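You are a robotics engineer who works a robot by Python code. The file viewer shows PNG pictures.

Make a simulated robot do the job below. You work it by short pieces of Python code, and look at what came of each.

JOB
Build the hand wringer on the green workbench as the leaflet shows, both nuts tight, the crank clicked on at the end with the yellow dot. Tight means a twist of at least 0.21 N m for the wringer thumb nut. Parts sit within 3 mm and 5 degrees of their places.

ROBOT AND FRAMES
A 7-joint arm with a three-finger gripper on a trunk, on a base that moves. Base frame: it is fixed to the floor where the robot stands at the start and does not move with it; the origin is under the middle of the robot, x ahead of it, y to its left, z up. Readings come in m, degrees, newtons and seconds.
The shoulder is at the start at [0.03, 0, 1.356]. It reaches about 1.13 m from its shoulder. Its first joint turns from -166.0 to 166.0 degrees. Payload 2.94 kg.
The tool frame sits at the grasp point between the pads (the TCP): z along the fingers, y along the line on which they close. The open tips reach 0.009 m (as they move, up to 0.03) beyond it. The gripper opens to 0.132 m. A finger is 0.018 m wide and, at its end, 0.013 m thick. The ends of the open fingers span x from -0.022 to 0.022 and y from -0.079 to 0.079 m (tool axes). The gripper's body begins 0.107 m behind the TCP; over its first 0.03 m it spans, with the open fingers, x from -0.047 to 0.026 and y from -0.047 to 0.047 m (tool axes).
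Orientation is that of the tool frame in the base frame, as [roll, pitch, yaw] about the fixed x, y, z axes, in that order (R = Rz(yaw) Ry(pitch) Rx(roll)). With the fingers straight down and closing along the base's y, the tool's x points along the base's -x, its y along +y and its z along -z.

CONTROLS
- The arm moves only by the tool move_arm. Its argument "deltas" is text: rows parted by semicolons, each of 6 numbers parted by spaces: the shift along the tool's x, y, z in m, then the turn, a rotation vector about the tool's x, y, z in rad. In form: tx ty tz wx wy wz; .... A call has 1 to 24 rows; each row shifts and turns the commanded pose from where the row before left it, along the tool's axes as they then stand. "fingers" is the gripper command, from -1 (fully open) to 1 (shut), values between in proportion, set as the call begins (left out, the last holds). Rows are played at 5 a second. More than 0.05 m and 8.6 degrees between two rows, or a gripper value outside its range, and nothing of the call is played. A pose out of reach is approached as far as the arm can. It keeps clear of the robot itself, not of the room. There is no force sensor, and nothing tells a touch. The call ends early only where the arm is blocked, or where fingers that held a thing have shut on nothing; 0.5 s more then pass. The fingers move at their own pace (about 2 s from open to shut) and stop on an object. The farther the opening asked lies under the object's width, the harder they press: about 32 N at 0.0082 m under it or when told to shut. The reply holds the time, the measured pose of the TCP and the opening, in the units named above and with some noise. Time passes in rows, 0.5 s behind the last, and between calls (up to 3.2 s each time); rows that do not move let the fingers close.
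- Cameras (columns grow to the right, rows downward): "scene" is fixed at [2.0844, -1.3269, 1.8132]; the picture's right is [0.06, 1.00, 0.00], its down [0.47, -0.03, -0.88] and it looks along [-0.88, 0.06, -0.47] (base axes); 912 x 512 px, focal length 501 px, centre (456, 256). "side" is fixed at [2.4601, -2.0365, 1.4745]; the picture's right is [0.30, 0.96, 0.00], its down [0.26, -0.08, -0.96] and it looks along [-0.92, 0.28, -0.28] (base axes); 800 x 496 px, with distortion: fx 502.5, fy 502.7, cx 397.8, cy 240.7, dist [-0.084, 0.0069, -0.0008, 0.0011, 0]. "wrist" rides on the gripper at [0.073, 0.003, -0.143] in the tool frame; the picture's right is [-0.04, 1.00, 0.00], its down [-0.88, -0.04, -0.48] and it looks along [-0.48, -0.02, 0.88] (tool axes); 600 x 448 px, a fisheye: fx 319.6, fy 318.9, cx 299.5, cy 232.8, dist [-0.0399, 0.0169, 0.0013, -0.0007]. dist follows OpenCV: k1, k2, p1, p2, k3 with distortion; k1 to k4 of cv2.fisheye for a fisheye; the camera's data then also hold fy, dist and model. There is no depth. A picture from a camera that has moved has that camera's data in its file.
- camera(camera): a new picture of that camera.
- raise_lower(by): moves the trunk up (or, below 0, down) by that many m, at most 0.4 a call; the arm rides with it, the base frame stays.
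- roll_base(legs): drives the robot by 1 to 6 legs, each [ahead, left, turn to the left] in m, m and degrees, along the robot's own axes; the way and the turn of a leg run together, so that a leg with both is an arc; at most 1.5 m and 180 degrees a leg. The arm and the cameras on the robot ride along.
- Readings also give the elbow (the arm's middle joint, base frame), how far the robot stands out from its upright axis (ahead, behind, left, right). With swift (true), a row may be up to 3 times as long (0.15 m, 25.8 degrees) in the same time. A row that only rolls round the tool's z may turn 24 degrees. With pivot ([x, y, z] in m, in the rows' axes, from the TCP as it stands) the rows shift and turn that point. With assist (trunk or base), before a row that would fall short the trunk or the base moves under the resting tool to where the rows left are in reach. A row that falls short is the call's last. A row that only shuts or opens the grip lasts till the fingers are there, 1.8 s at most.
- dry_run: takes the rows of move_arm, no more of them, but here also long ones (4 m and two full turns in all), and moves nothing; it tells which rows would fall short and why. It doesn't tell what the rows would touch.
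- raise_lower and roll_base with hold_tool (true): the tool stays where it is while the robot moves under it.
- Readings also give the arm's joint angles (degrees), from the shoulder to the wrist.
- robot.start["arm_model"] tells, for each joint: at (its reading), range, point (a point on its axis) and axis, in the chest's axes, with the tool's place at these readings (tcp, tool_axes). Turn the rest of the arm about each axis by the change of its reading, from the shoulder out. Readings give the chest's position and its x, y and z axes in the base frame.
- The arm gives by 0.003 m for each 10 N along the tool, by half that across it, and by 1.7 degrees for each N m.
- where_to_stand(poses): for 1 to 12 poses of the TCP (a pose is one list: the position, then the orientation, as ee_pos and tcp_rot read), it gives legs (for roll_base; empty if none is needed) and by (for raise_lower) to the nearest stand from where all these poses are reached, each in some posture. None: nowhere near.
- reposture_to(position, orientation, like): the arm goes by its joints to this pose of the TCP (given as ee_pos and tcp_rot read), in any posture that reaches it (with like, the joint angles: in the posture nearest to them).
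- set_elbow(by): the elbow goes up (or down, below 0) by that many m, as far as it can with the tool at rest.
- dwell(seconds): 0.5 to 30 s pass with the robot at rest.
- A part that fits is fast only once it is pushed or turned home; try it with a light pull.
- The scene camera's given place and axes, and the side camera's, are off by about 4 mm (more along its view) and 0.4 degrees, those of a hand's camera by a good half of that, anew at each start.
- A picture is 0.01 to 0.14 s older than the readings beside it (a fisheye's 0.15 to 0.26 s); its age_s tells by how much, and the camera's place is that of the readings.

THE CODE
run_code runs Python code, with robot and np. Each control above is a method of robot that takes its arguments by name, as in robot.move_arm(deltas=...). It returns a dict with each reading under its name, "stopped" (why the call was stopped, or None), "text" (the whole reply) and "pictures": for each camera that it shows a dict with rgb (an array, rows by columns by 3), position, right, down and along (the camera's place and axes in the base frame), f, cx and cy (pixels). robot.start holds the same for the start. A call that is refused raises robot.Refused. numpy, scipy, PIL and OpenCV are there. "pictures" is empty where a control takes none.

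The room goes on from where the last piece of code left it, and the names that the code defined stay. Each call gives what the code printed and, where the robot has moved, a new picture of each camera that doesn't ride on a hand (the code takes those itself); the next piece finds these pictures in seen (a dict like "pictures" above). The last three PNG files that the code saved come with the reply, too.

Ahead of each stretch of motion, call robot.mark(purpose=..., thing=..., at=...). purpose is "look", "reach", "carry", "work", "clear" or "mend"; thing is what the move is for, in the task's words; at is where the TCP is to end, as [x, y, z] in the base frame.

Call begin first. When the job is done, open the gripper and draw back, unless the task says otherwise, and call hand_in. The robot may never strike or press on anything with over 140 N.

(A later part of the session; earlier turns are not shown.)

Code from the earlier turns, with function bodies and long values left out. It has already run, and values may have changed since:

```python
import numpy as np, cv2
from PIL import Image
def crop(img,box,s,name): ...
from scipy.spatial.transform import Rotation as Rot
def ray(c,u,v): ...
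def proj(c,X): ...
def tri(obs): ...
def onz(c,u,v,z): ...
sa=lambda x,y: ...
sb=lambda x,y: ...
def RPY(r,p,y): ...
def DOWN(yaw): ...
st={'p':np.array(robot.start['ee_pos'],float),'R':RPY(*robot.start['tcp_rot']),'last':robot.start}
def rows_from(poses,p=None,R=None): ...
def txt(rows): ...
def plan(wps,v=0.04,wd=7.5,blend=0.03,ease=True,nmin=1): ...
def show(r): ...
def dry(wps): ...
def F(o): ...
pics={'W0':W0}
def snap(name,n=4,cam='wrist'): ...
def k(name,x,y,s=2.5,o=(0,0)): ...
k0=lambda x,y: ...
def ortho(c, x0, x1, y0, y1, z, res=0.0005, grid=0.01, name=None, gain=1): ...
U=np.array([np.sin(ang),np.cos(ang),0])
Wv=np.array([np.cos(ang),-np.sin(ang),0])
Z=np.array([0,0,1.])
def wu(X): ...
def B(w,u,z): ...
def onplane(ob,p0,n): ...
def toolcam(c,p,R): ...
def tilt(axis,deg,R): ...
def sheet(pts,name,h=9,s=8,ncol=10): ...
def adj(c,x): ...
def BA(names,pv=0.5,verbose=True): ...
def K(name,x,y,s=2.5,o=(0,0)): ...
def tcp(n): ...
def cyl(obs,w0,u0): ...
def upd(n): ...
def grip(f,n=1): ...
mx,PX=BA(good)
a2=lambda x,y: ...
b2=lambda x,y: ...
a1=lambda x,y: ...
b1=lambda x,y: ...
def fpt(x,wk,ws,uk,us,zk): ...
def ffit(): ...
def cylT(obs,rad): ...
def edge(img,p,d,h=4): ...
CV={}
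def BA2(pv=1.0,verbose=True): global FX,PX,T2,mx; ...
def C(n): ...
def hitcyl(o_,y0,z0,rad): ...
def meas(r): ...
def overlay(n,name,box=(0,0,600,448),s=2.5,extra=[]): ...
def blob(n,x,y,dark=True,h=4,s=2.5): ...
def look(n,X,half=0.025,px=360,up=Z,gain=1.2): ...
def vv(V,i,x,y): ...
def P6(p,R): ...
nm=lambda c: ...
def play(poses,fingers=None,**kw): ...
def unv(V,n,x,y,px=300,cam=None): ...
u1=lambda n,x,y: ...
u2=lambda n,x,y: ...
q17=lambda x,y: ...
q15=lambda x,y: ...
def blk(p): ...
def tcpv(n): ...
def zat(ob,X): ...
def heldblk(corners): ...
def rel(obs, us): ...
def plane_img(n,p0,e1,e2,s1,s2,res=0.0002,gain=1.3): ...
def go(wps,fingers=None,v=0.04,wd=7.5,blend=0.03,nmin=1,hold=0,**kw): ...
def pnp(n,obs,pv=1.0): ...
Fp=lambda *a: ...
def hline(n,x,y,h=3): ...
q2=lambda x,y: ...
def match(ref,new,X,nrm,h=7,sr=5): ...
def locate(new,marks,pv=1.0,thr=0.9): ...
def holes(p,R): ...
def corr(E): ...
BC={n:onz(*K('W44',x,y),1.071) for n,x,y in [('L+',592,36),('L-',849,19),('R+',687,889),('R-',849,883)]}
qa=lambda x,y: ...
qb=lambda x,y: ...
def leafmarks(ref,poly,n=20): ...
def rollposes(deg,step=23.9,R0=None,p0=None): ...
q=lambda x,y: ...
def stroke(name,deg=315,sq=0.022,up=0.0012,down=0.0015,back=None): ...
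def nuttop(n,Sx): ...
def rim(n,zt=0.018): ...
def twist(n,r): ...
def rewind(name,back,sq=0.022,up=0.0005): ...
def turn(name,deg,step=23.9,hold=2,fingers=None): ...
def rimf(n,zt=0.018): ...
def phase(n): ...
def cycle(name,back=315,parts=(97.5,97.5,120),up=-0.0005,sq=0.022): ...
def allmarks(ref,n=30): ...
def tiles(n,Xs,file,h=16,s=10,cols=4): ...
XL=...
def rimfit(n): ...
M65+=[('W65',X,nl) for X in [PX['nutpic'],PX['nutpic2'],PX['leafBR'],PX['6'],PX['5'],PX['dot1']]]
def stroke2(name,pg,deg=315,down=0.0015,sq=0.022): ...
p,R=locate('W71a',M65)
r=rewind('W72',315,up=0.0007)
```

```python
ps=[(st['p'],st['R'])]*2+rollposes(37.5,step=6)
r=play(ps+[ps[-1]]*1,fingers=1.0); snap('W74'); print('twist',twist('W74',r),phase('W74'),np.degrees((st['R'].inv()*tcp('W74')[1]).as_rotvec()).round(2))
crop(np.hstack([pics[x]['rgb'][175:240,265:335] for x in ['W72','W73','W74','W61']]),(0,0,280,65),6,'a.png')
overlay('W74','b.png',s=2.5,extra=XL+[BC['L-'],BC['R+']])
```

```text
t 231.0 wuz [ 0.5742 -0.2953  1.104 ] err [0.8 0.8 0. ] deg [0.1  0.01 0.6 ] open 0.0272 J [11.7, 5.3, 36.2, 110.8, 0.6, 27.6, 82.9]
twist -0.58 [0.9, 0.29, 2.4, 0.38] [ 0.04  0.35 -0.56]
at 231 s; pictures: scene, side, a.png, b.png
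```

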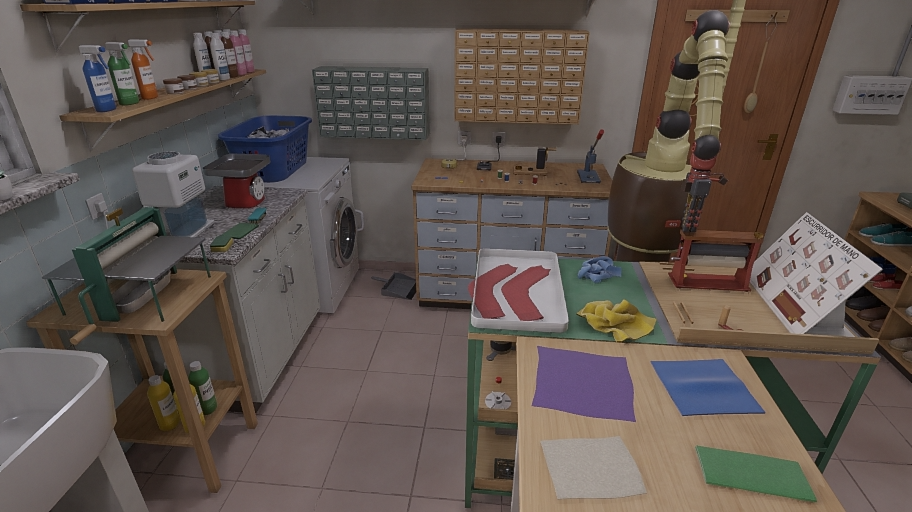

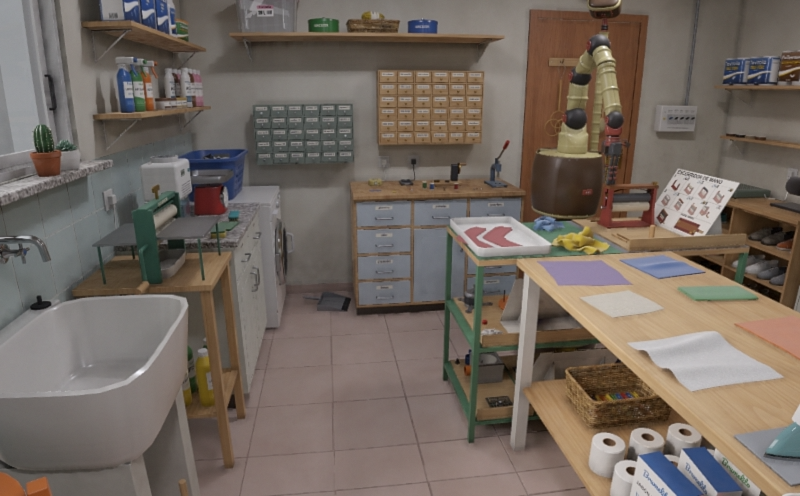

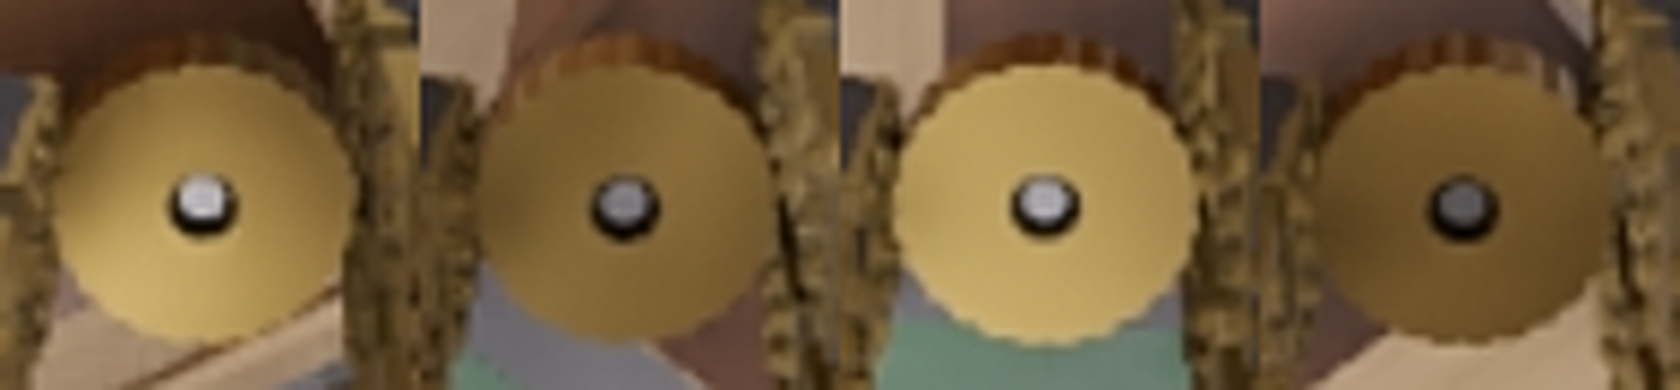

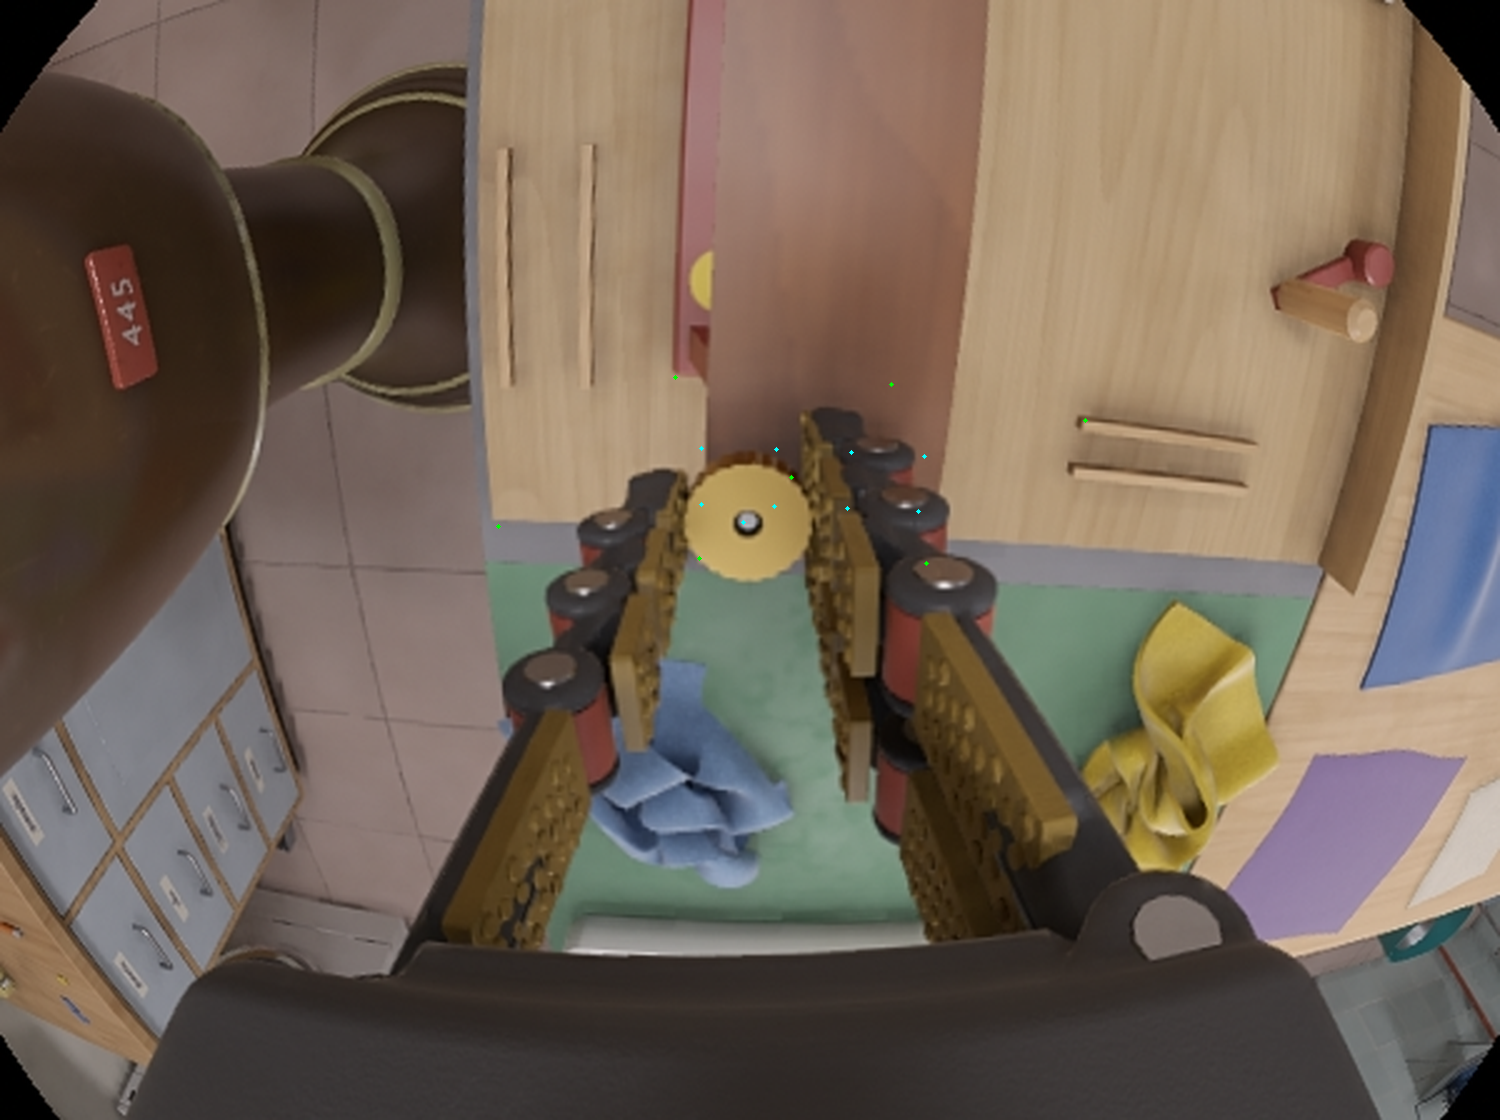

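```python
ps=rollposes(22.5,step=6)
r=play(ps+[ps[-1]]*1); snap('W75'); print('twist',twist('W75',r),phase('W75'),np.degrees((st['R'].inv()*tcp('W75')[1]).as_rotvec()).round(2))
crop(np.hstack([pics[x]['rgb'][175:240,265:335] for x in ['W74','W75']]),(0,0,140,65),11,'a.png')
```

```text
t 232.3 wuz [ 0.5744 -0.2961  1.1041] err [1.  0.  0.1] deg [ 0.09 -0.03  0.7 ] open 0.0272 J [11.7, 5.3, 36.2, 110.7, 0.3, 27.6, 105.6]
twist -0.69 [-6.9, 0.5, -2.9, 0.27] [-0.04  0.05 -0.67]
at 232 s; pictures: scene, side, a.png
```

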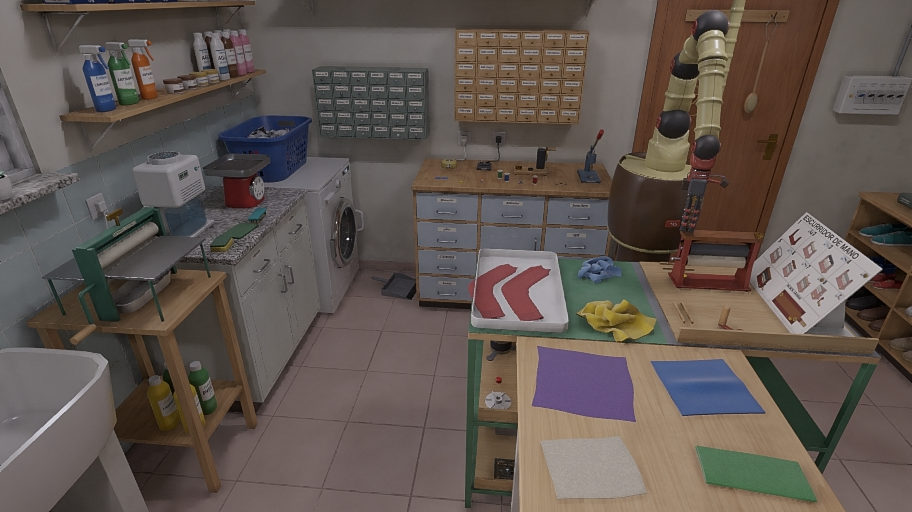

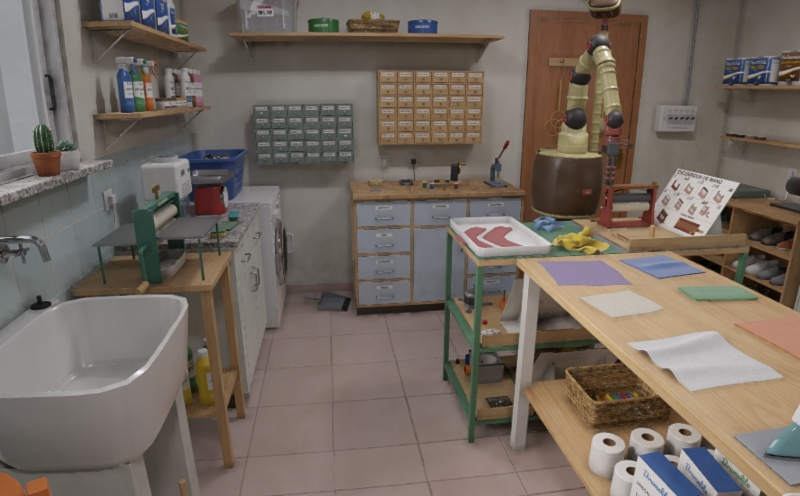

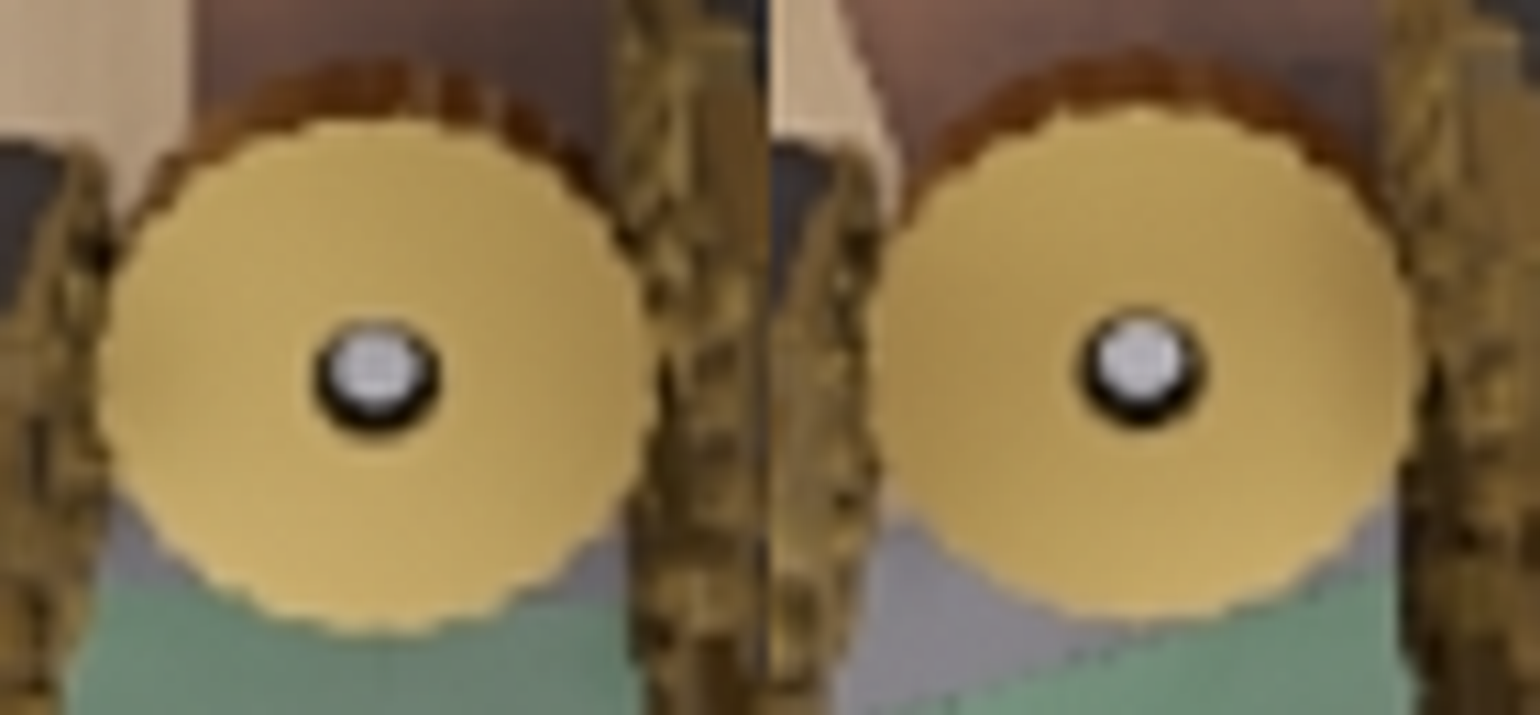

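```python
Xc=B(0.893,-0.217,0.895); cand=[]
for n in pics:
    if n[0]=='W':
        c=C(n); uv=proj(c,Xc); d=np.linalg.norm(c['position']-Xc)
        if 20<uv[0]<580 and 20<uv[1]<380 and (Xc-c['position'])@c['along']>0: cand.append((round(d,3),n,uv.round(0),wu(c['position']-Xc)))
cand.sort(key=lambda x:x[0])
for x in cand[:16]: print(x)
ims=[look(x[1],Xc,half=0.065,px=400)['rgb'] for x in cand[:12]]
Image.fromarray(np.vstack([np.hstack(ims[i:i+4]) for i in (0,4,8)])).save('a.png')
am=robot.start['arm_model']; print(am)
```

```text
(np.float64(0.168), 'W18', array([397., 120.]), array([-0.0497, -0.0199,  0.1591]))
(np.float64(0.171), 'W25', array([384.,  24.]), array([0.033 , 0.0407, 0.1628]))
(np.float64(0.181), 'W33', array([188., 171.]), array([-0.0632, -0.046 ,  0.1632]))
(np.float64(0.198), 'W17', array([378., 110.]), array([-0.0474, -0.0192,  0.1916]))
(np.float64(0.211), 'W24', array([371.,  30.]), array([0.0341, 0.043 , 0.2033]))
(np.float64(0.212), 'W63', array([522., 195.]), array([-0.0614, -0.1355,  0.1518]))
(np.float64(0.214), 'W64', array([522., 196.]), array([-0.0616, -0.136 ,  0.154 ]))
(np.float64(0.229), 'W32', array([210., 156.]), array([-0.0652, -0.0508,  0.2132]))
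(np.float64(0.245), 'W62', array([488., 175.]), array([-0.0606, -0.135 ,  0.1949]))
(np.float64(0.27), 'W39', array([ 70., 289.]), array([-0.1836, -0.125 ,  0.1535]))
(np.float64(0.299), 'W38', array([ 98., 263.]), array([-0.1838, -0.1295,  0.1975]))
(np.float64(0.307), 'W15', array([371., 169.]), array([-0.1051, -0.0349,  0.286 ]))
(np.float64(0.31), 'W16', array([374., 174.]), array([-0.1114, -0.0364,  0.2867]))
(np.float64(0.415), 'W14', array([ 40., 158.]), array([-0.3052, -0.0397,  0.2788]))
(np.float64(0.444), 'W37', array([ 59., 153.]), array([-0.3045, -0.0422,  0.3202]))
(np.float64(0.446), 'W36', array([ 61., 152.]), array([-0.3047, -0.0426,  0.3235]))
{'at': [66.88, 9.21, 27.65, 102.03, 0.02, 41.01, -66.9], 'range': [[-164.0, 164.0], [-84.0, 118.0], [-26.0, 95.0], [2.0, 147.0], [-164.0, 164.0], [-115.0, 115.0], [-172.0, 172.0]], 'point': [[0.0277, 0.003, -0.1769], [0.0273, 0.0034, 0.0011], [0.0409, -0.029, 0.2219], [0.1064, -0.1825, 0.3764], [0.1529, -0.2914, 0.3046], [0.2258, -0.4617, 0.0937], [0.226, -0.4619, 0.0237]], 'axis': [[0.002, -0.0025, -1.0], [0.9197, 0.3926, 0.0008], [0.9197, 0.3926, 0.0008], [0.9197, 0.3926, 0.0008], [0.2596, -0.6066, -0.7514], [0.9198, 0.3924, 0.0011], [0.0029, -0.0041, -1.0]], 'slides': [False, False, False, False, False, False, False], 'tcp': [0.2266, -0.4627, -0.1743], 'tool_axes': [[-1.0, 0.0, -0.0029], [0.0, 1.0, -0.0041], [0.0029, -0.0041, -1.0]]}
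at 232 s; pictures: a.png
```

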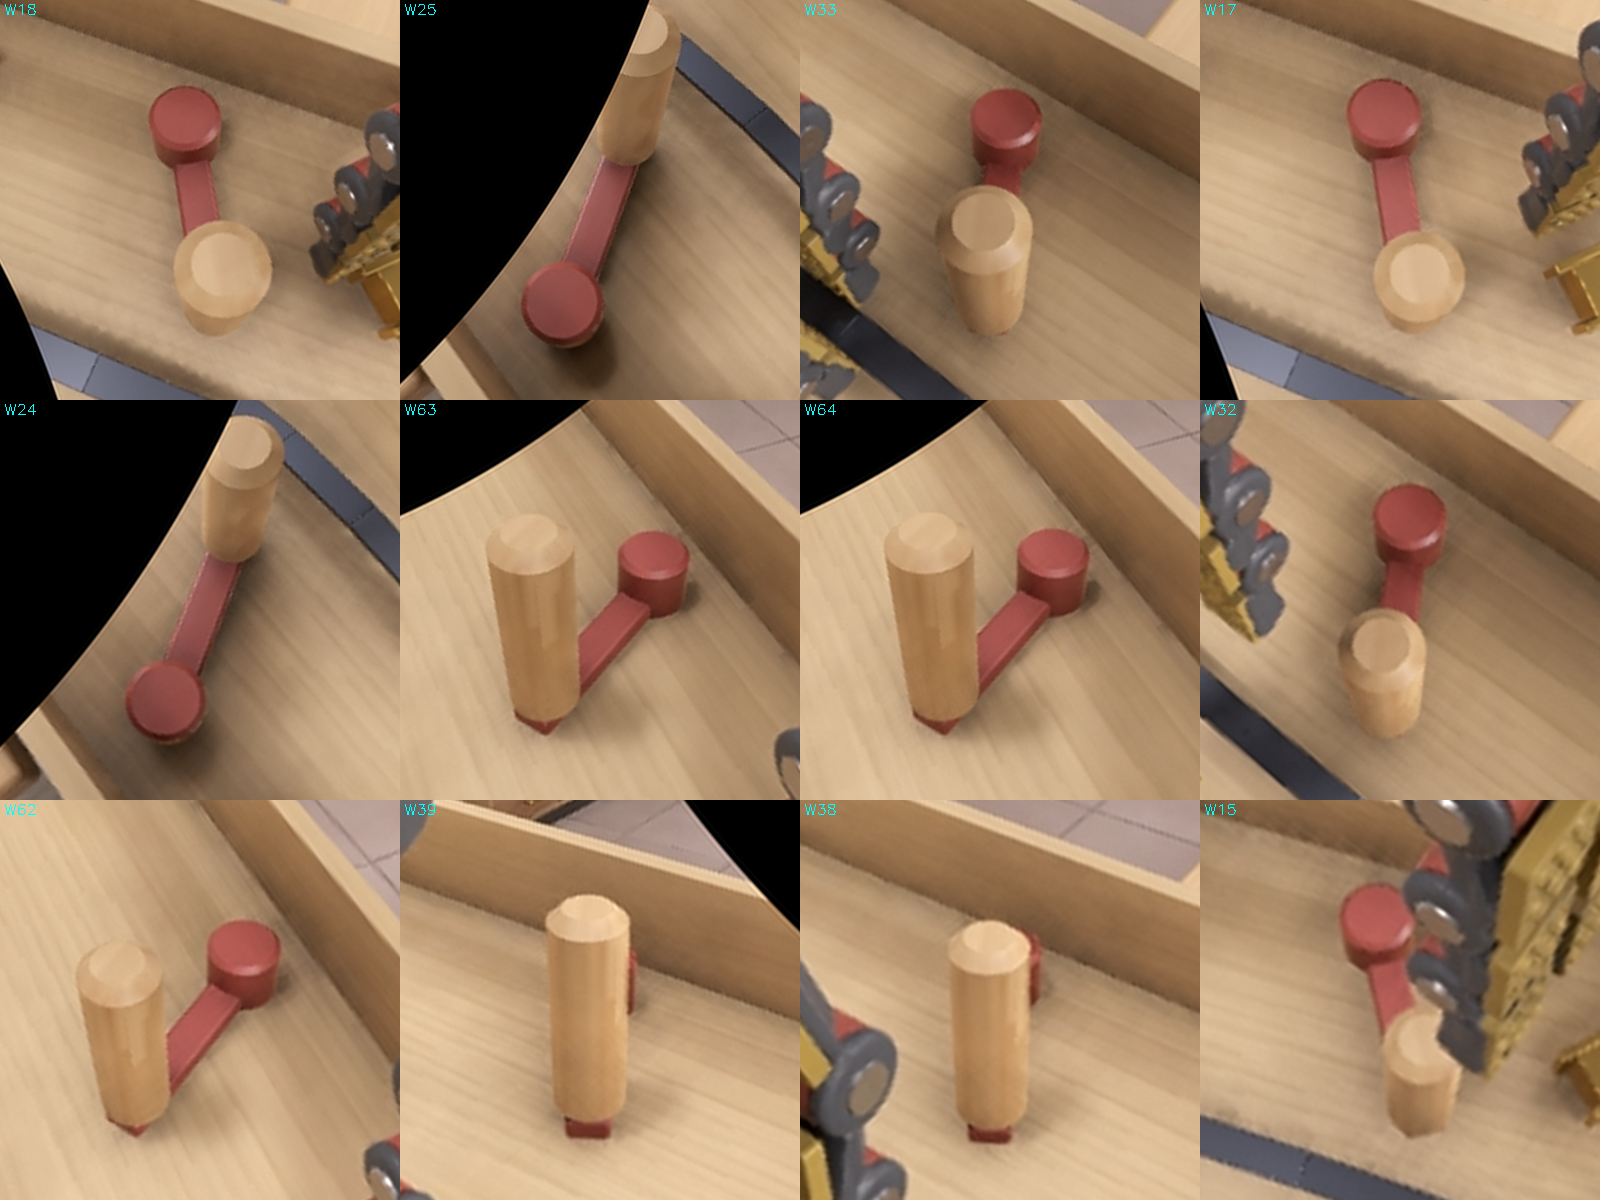

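```python
names=[x[1] for x in cand[:12]]; VC={n:look(n,Xc,half=0.065,px=400) for n in names}
def ob(x,y): return (VC[names[(y//400)*4+x//400]],x%400-.5,y%400-.5)
hubp=[(185,117),(562,300),(1007,118),(1384,111),(165,697),(654,553),(1053,552),(1410,514),(244,947)]
hanp=[(223,259),(983,221),(1419,268),(246,443),(530,530),(929,528),(1381,643),(118,964),(587,908),(988,935)]
Xh,res=tri([ob(*q) for q in hubp]); print('hub',wu(Xh),res)
Xt,res=tri([ob(*q) for q in hanp]); print('handle',wu(Xt),res)
for q in hubp: print(names[(q[1]//400)*4+q[0]//400],wu(onz(*ob(*q),0.889)))
ims=[look(n,Xc,half=0.055,px=800)['rgb'] for n in ['W63','W39','W24','W17']]
Image.fromarray(np.vstack([np.hstack(ims[:2]),np.hstack(ims[2:])])).save('a.png')
print([n for n in names if n in CV])
```

```text
hub [ 0.9212 -0.1996  0.8912] [-1.2 -1.4  3.3 -1.3  0.   3.1 -0.2  0.3 -0.4  0.8 -2.4 -0.3 -1.4  0.3
  0.4  1.5  9.  -2.6]
handle [ 0.8663 -0.2321  0.9452] [-3.7  1.1  1.2  5.5 -1.7  2.9 -2.   1.9 -4.3 -1.4 -3.1  1.9  0.6 -1.
  9.8 -6.2  3.3  0.3  0.6 -1.4]
W18 [ 0.9219 -0.1997  0.889 ]
W25 [ 0.9222 -0.2002  0.889 ]
W33 [ 0.9234 -0.198   0.889 ]
W17 [ 0.9221 -0.1992  0.889 ]
W24 [ 0.9209 -0.1999  0.889 ]
W63 [ 0.9231 -0.198   0.889 ]
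W64 [ 0.923  -0.1975  0.889 ]
W32 [ 0.9225 -0.1985  0.889 ]
W62 [ 0.9187 -0.1977  0.889 ]
['W17', 'W24', 'W32', 'W62', 'W38', 'W15']
at 232 s; pictures: a.png
```

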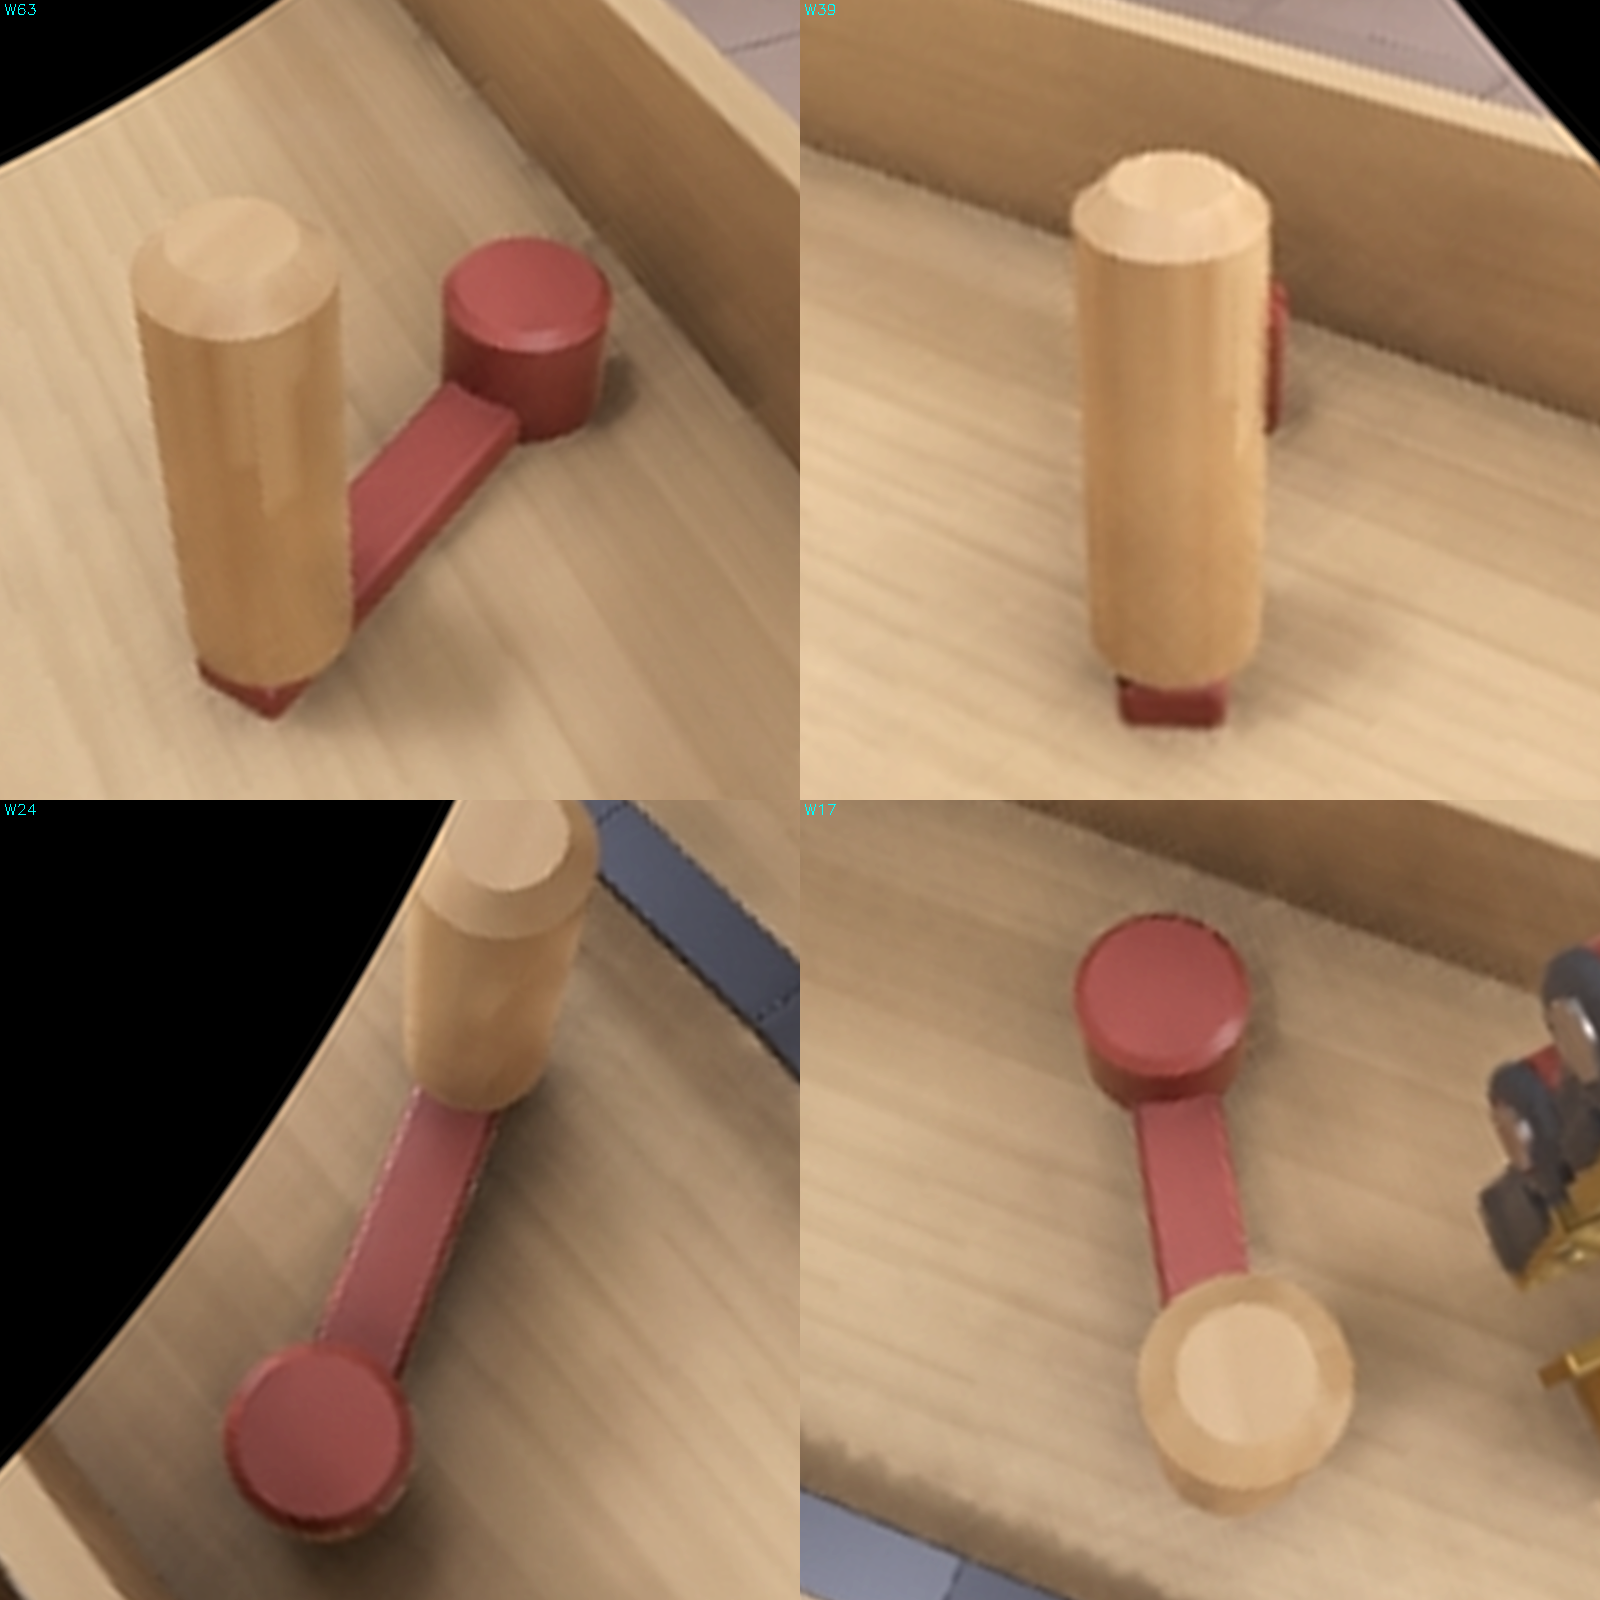

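```python
CV.pop('W62',None); PX['hub']=Xh; PX['handle']=Xt
snap('S14',n=8,cam='scene'); snap('D4',n=8,cam='side')
crop(pics['S14']['rgb'],(540,100,780,350),5,'a.png')
crop(pics['D4']['rgb'],(500,80,700,270),6,'b.png')
Xb=B(0.52,-0.58,0.88)
ims=[look(n,Xb,half=0.13,px=520,up=Wv)['rgb'] for n in ['W65','W68','W74','W75','W38','W39']]
Image.fromarray(np.vstack([np.hstack(ims[:3]),np.hstack(ims[3:])])).save('c.png')
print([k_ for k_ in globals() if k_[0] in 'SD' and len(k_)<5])
```

```text
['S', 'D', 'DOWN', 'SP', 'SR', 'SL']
at 232 s; pictures: a.png, b.png, c.png
```

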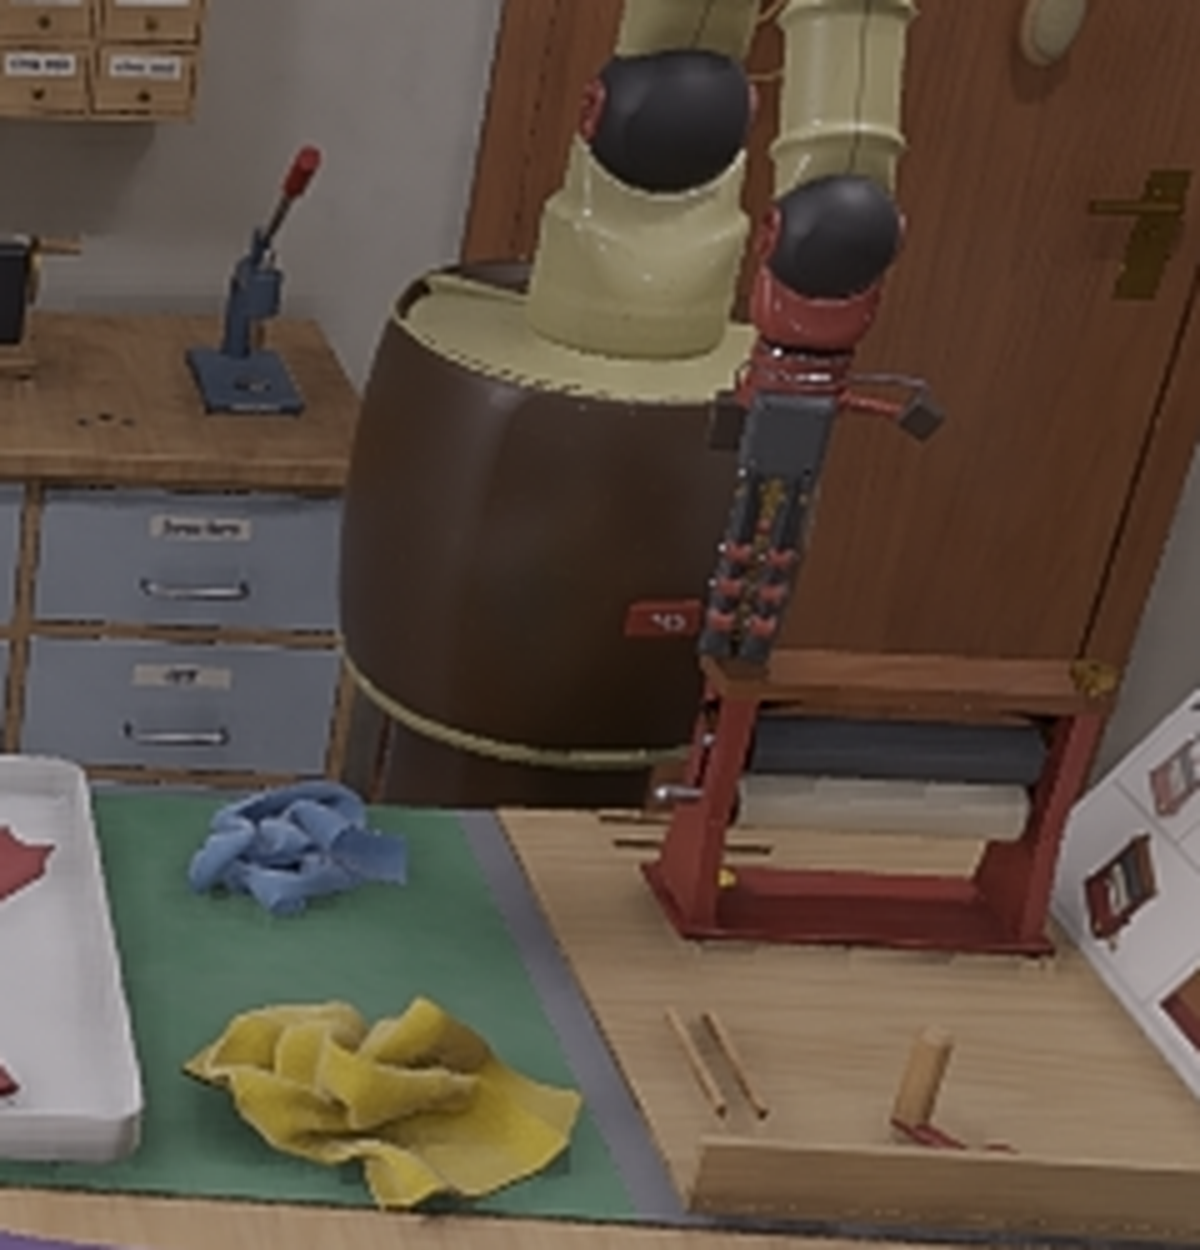

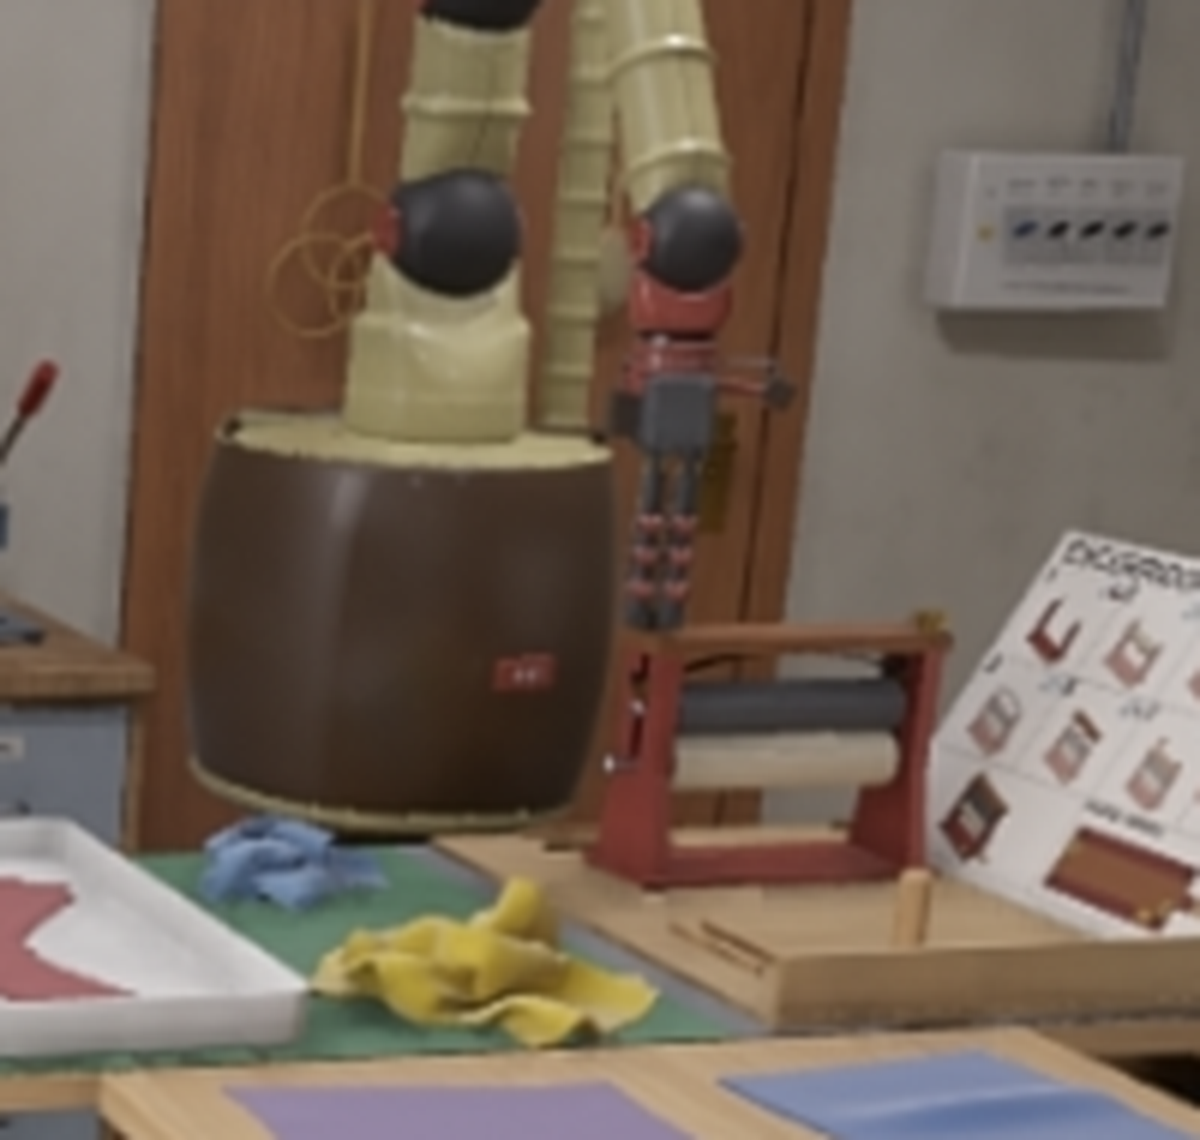

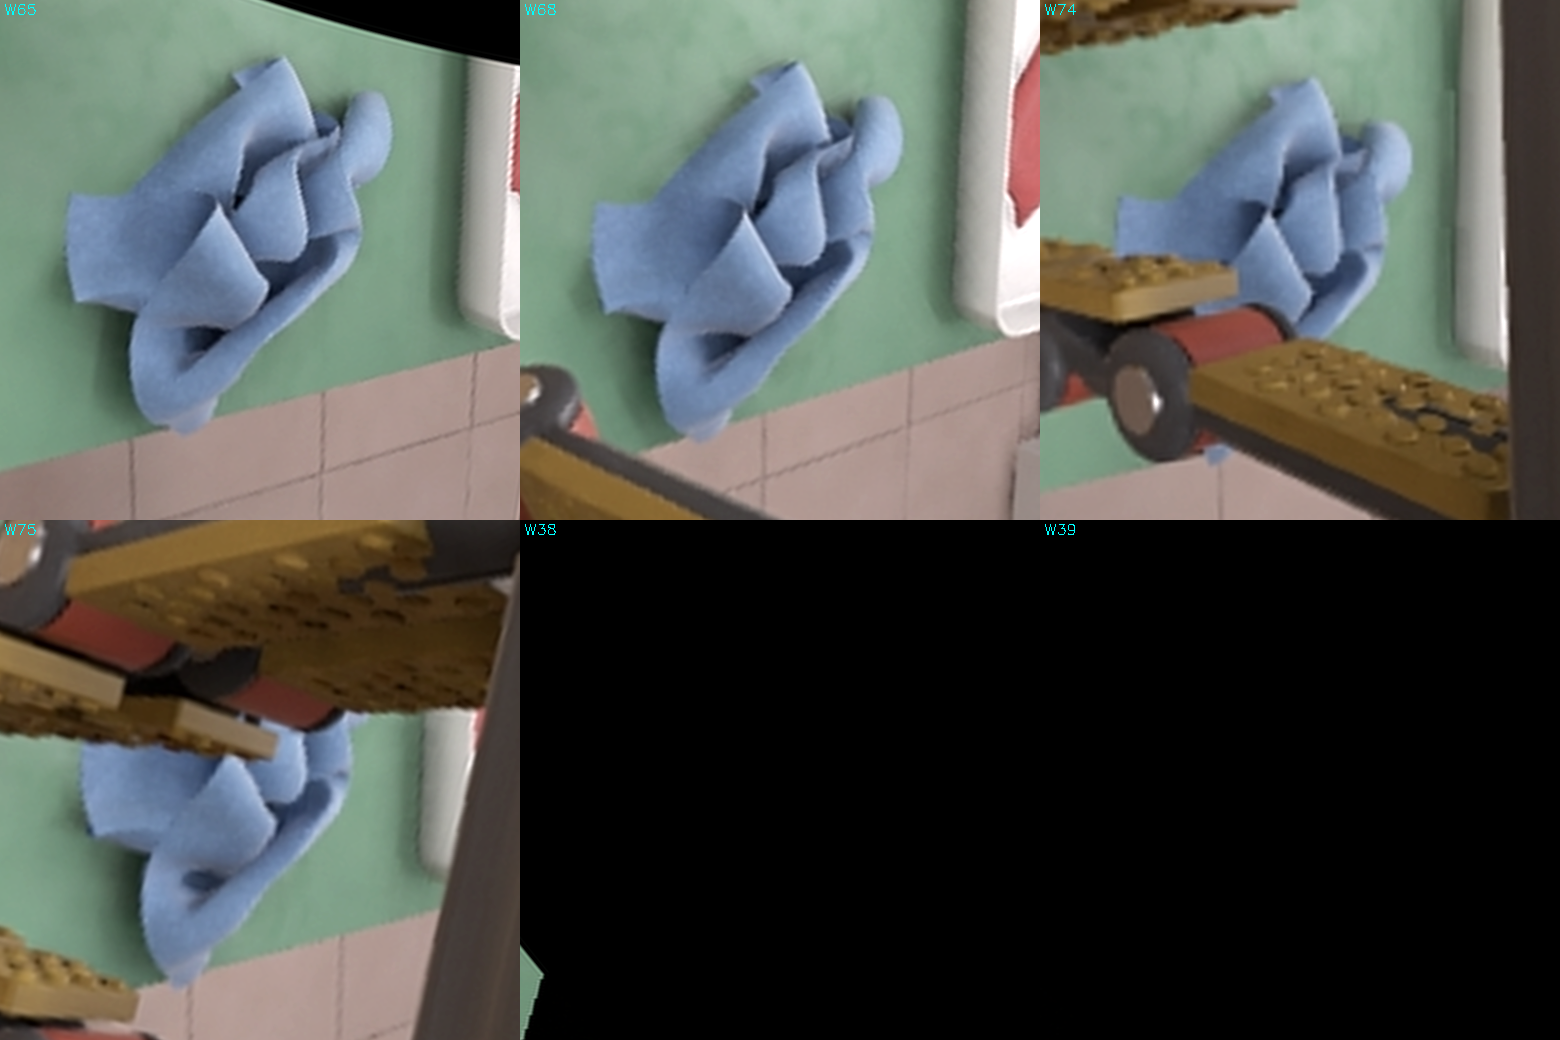

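```python
names=['W65','W68','W74','W75']; VB={n:look(n,Xb,half=0.13,px=520,up=Wv) for n in names}
def ob2(x,y): return (VB[names[(y//520)*3+x//520]],x%520-.5,y%520-.5)
for nm,q in dict(flap=[(71,194),(596,202),(1121,197)],flap2=[(76,301),(604,312),(91,834)],peak=[(219,203),(745,211),(1270,215),(234,757)],far=[(284,57),(798,61),(1312,77)],ridge=[(360,228),(872,232),(1385,242),(351,772)],mid=[(269,285),(791,292),(1311,294),(275,824)],r2=[(339,127),(851,137),(1362,152)]).items():
    X,res=tri([ob2(*a) for a in q]); print(nm,wu(X),res)
print('tray',wu(onz(*ob2(490,200),0.89)),wu(onz(*ob2(490,200),0.90)))
Sc=pics['S14']; Dc=pics['D4']
X,res=tri([(Sc,540+422/5-.5,100+1000/5-.5),(Dc,500+520/6-.5,80+880/6-.5)]); print('yellow peak',wu(X),res)
X,res=tri([(Sc,540+135/5-.5,100+1112/5-.5),(Dc,500+305/6-.5,80+988/6-.5)]); print('tray corner',wu(X),res)
X,res=tri([(Sc,540+935/5-.5,100+1032/5-.5),(Dc,500+916/6-.5,80+871/6-.5)]); print('handle',wu(X),res)
# crank frames
d0=(Xt-Xh)*[1,1,0]; d0/=np.linalg.norm(d0); Cr0=Rot.from_matrix(np.array([d0,np.cross(Z,d0),Z]).T)
Cr1=Rot.from_matrix(np.array([-Z,np.cross(-U,-Z),-U]).T)
AX=B(0.5911,-0.3309,0.964); sock0=Xh-0.022*Z
def crankposes(yaw,th,gap=0.03,zt=0.9055):
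    Rg=DOWN(yaw)*Rot.from_rotvec([0,-np.radians(th),0]); pg=Xh-0.0075*Z-Rg.apply([0,0,zt-Xh[2]+0.0075])
    Q=Cr1*Cr0.inv(); return pg,Rg,AX-gap*U+Q.apply(pg-sock0),Q*Rg
for yaw,th in [(341,0),(341,10),(8,0),(8,10)]:
    pg,Rg,pf,Rf=crankposes(yaw,th); print(yaw,th,wu(pg),wu(Rg.apply([0,0,1])),wu(pf),wu(Rf.apply([0,0,1])),wu(Rf.apply([1,0,0])))
    print(robot.where_to_stand(poses=[P6(pg,Rg),P6(pg+0.08*Z,Rg),P6(pf,Rf),P6(pf+0.06*U,Rf)])['text'])
```

```text
flap [ 0.5544 -0.4974  0.8444] [ 2.8  3.4 -1.1  0.  -1.6 -3.4]
flap2 [ 0.5045 -0.4922  0.8577] [ 3.   5.3  0.   0.9 -3.  -5.9]
peak [ 0.5419 -0.5673  0.8695] [  8.1  13.2   1.7   6.1  -3.1   1.4  -7.1 -20.4]
far [ 0.6156 -0.6143  0.8521] [ 2.8  4.3 -0.9 -0.6 -2.  -3.9]
ridge [ 0.5231 -0.6488  0.876 ] [  3.3   8.1   1.    0.9   0.2   2.8  -4.9 -11.7]
mid [ 0.5014 -0.588   0.8795] [ 3.7  8.1  0.5  0.6 -0.3  1.2 -4.3 -9.6]
r2 [ 0.5762 -0.6454  0.8597] [ 3.2  8.1 -1.2 -3.9 -2.2 -4.3]
tray [ 0.5371 -0.7287  0.89  ] [ 0.5398 -0.7183  0.9   ]
yellow peak [ 0.9316 -0.583   0.9706] [-0.4 -0.5  0.6  0.5]
tray corner [ 0.9909 -0.7581  0.9174] [-0.7 -0.9  1.1  0.9]
handle [ 0.9275 -0.2778  0.9653] [-0.5 -0.6  0.9  0.6]
341 0 [ 0.9212 -0.1996  0.9055] [-0. -0. -1.] [ 0.5911 -0.3972  0.964 ] [ 0.  1. -0.] [0.6446 0.     0.7645]
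legs: []
by: -0.1
341 10 [ 0.9249 -0.2002  0.9052] [-0.1713  0.0287 -0.9848] [ 0.5935 -0.3969  0.9669] [-0.1119  0.9848 -0.1328] [0.6348 0.1736 0.7529]
legs: None
by: None
8 0 [ 0.9212 -0.1996  0.9055] [ 0. -0. -1.] [ 0.5911 -0.3972  0.964 ] [-0.  1.  0.] [ 0.2272 -0.      0.9738]
legs: []
by: -0.1
8 10 [ 0.9248 -0.1985  0.9052] [-0.1656 -0.0522 -0.9848] [ 0.592  -0.3969  0.9677] [-0.0395  0.9848 -0.1691] [0.2238 0.1736 0.959 ]
legs: None
by: None
at 232 s; pictures: scene, side
```

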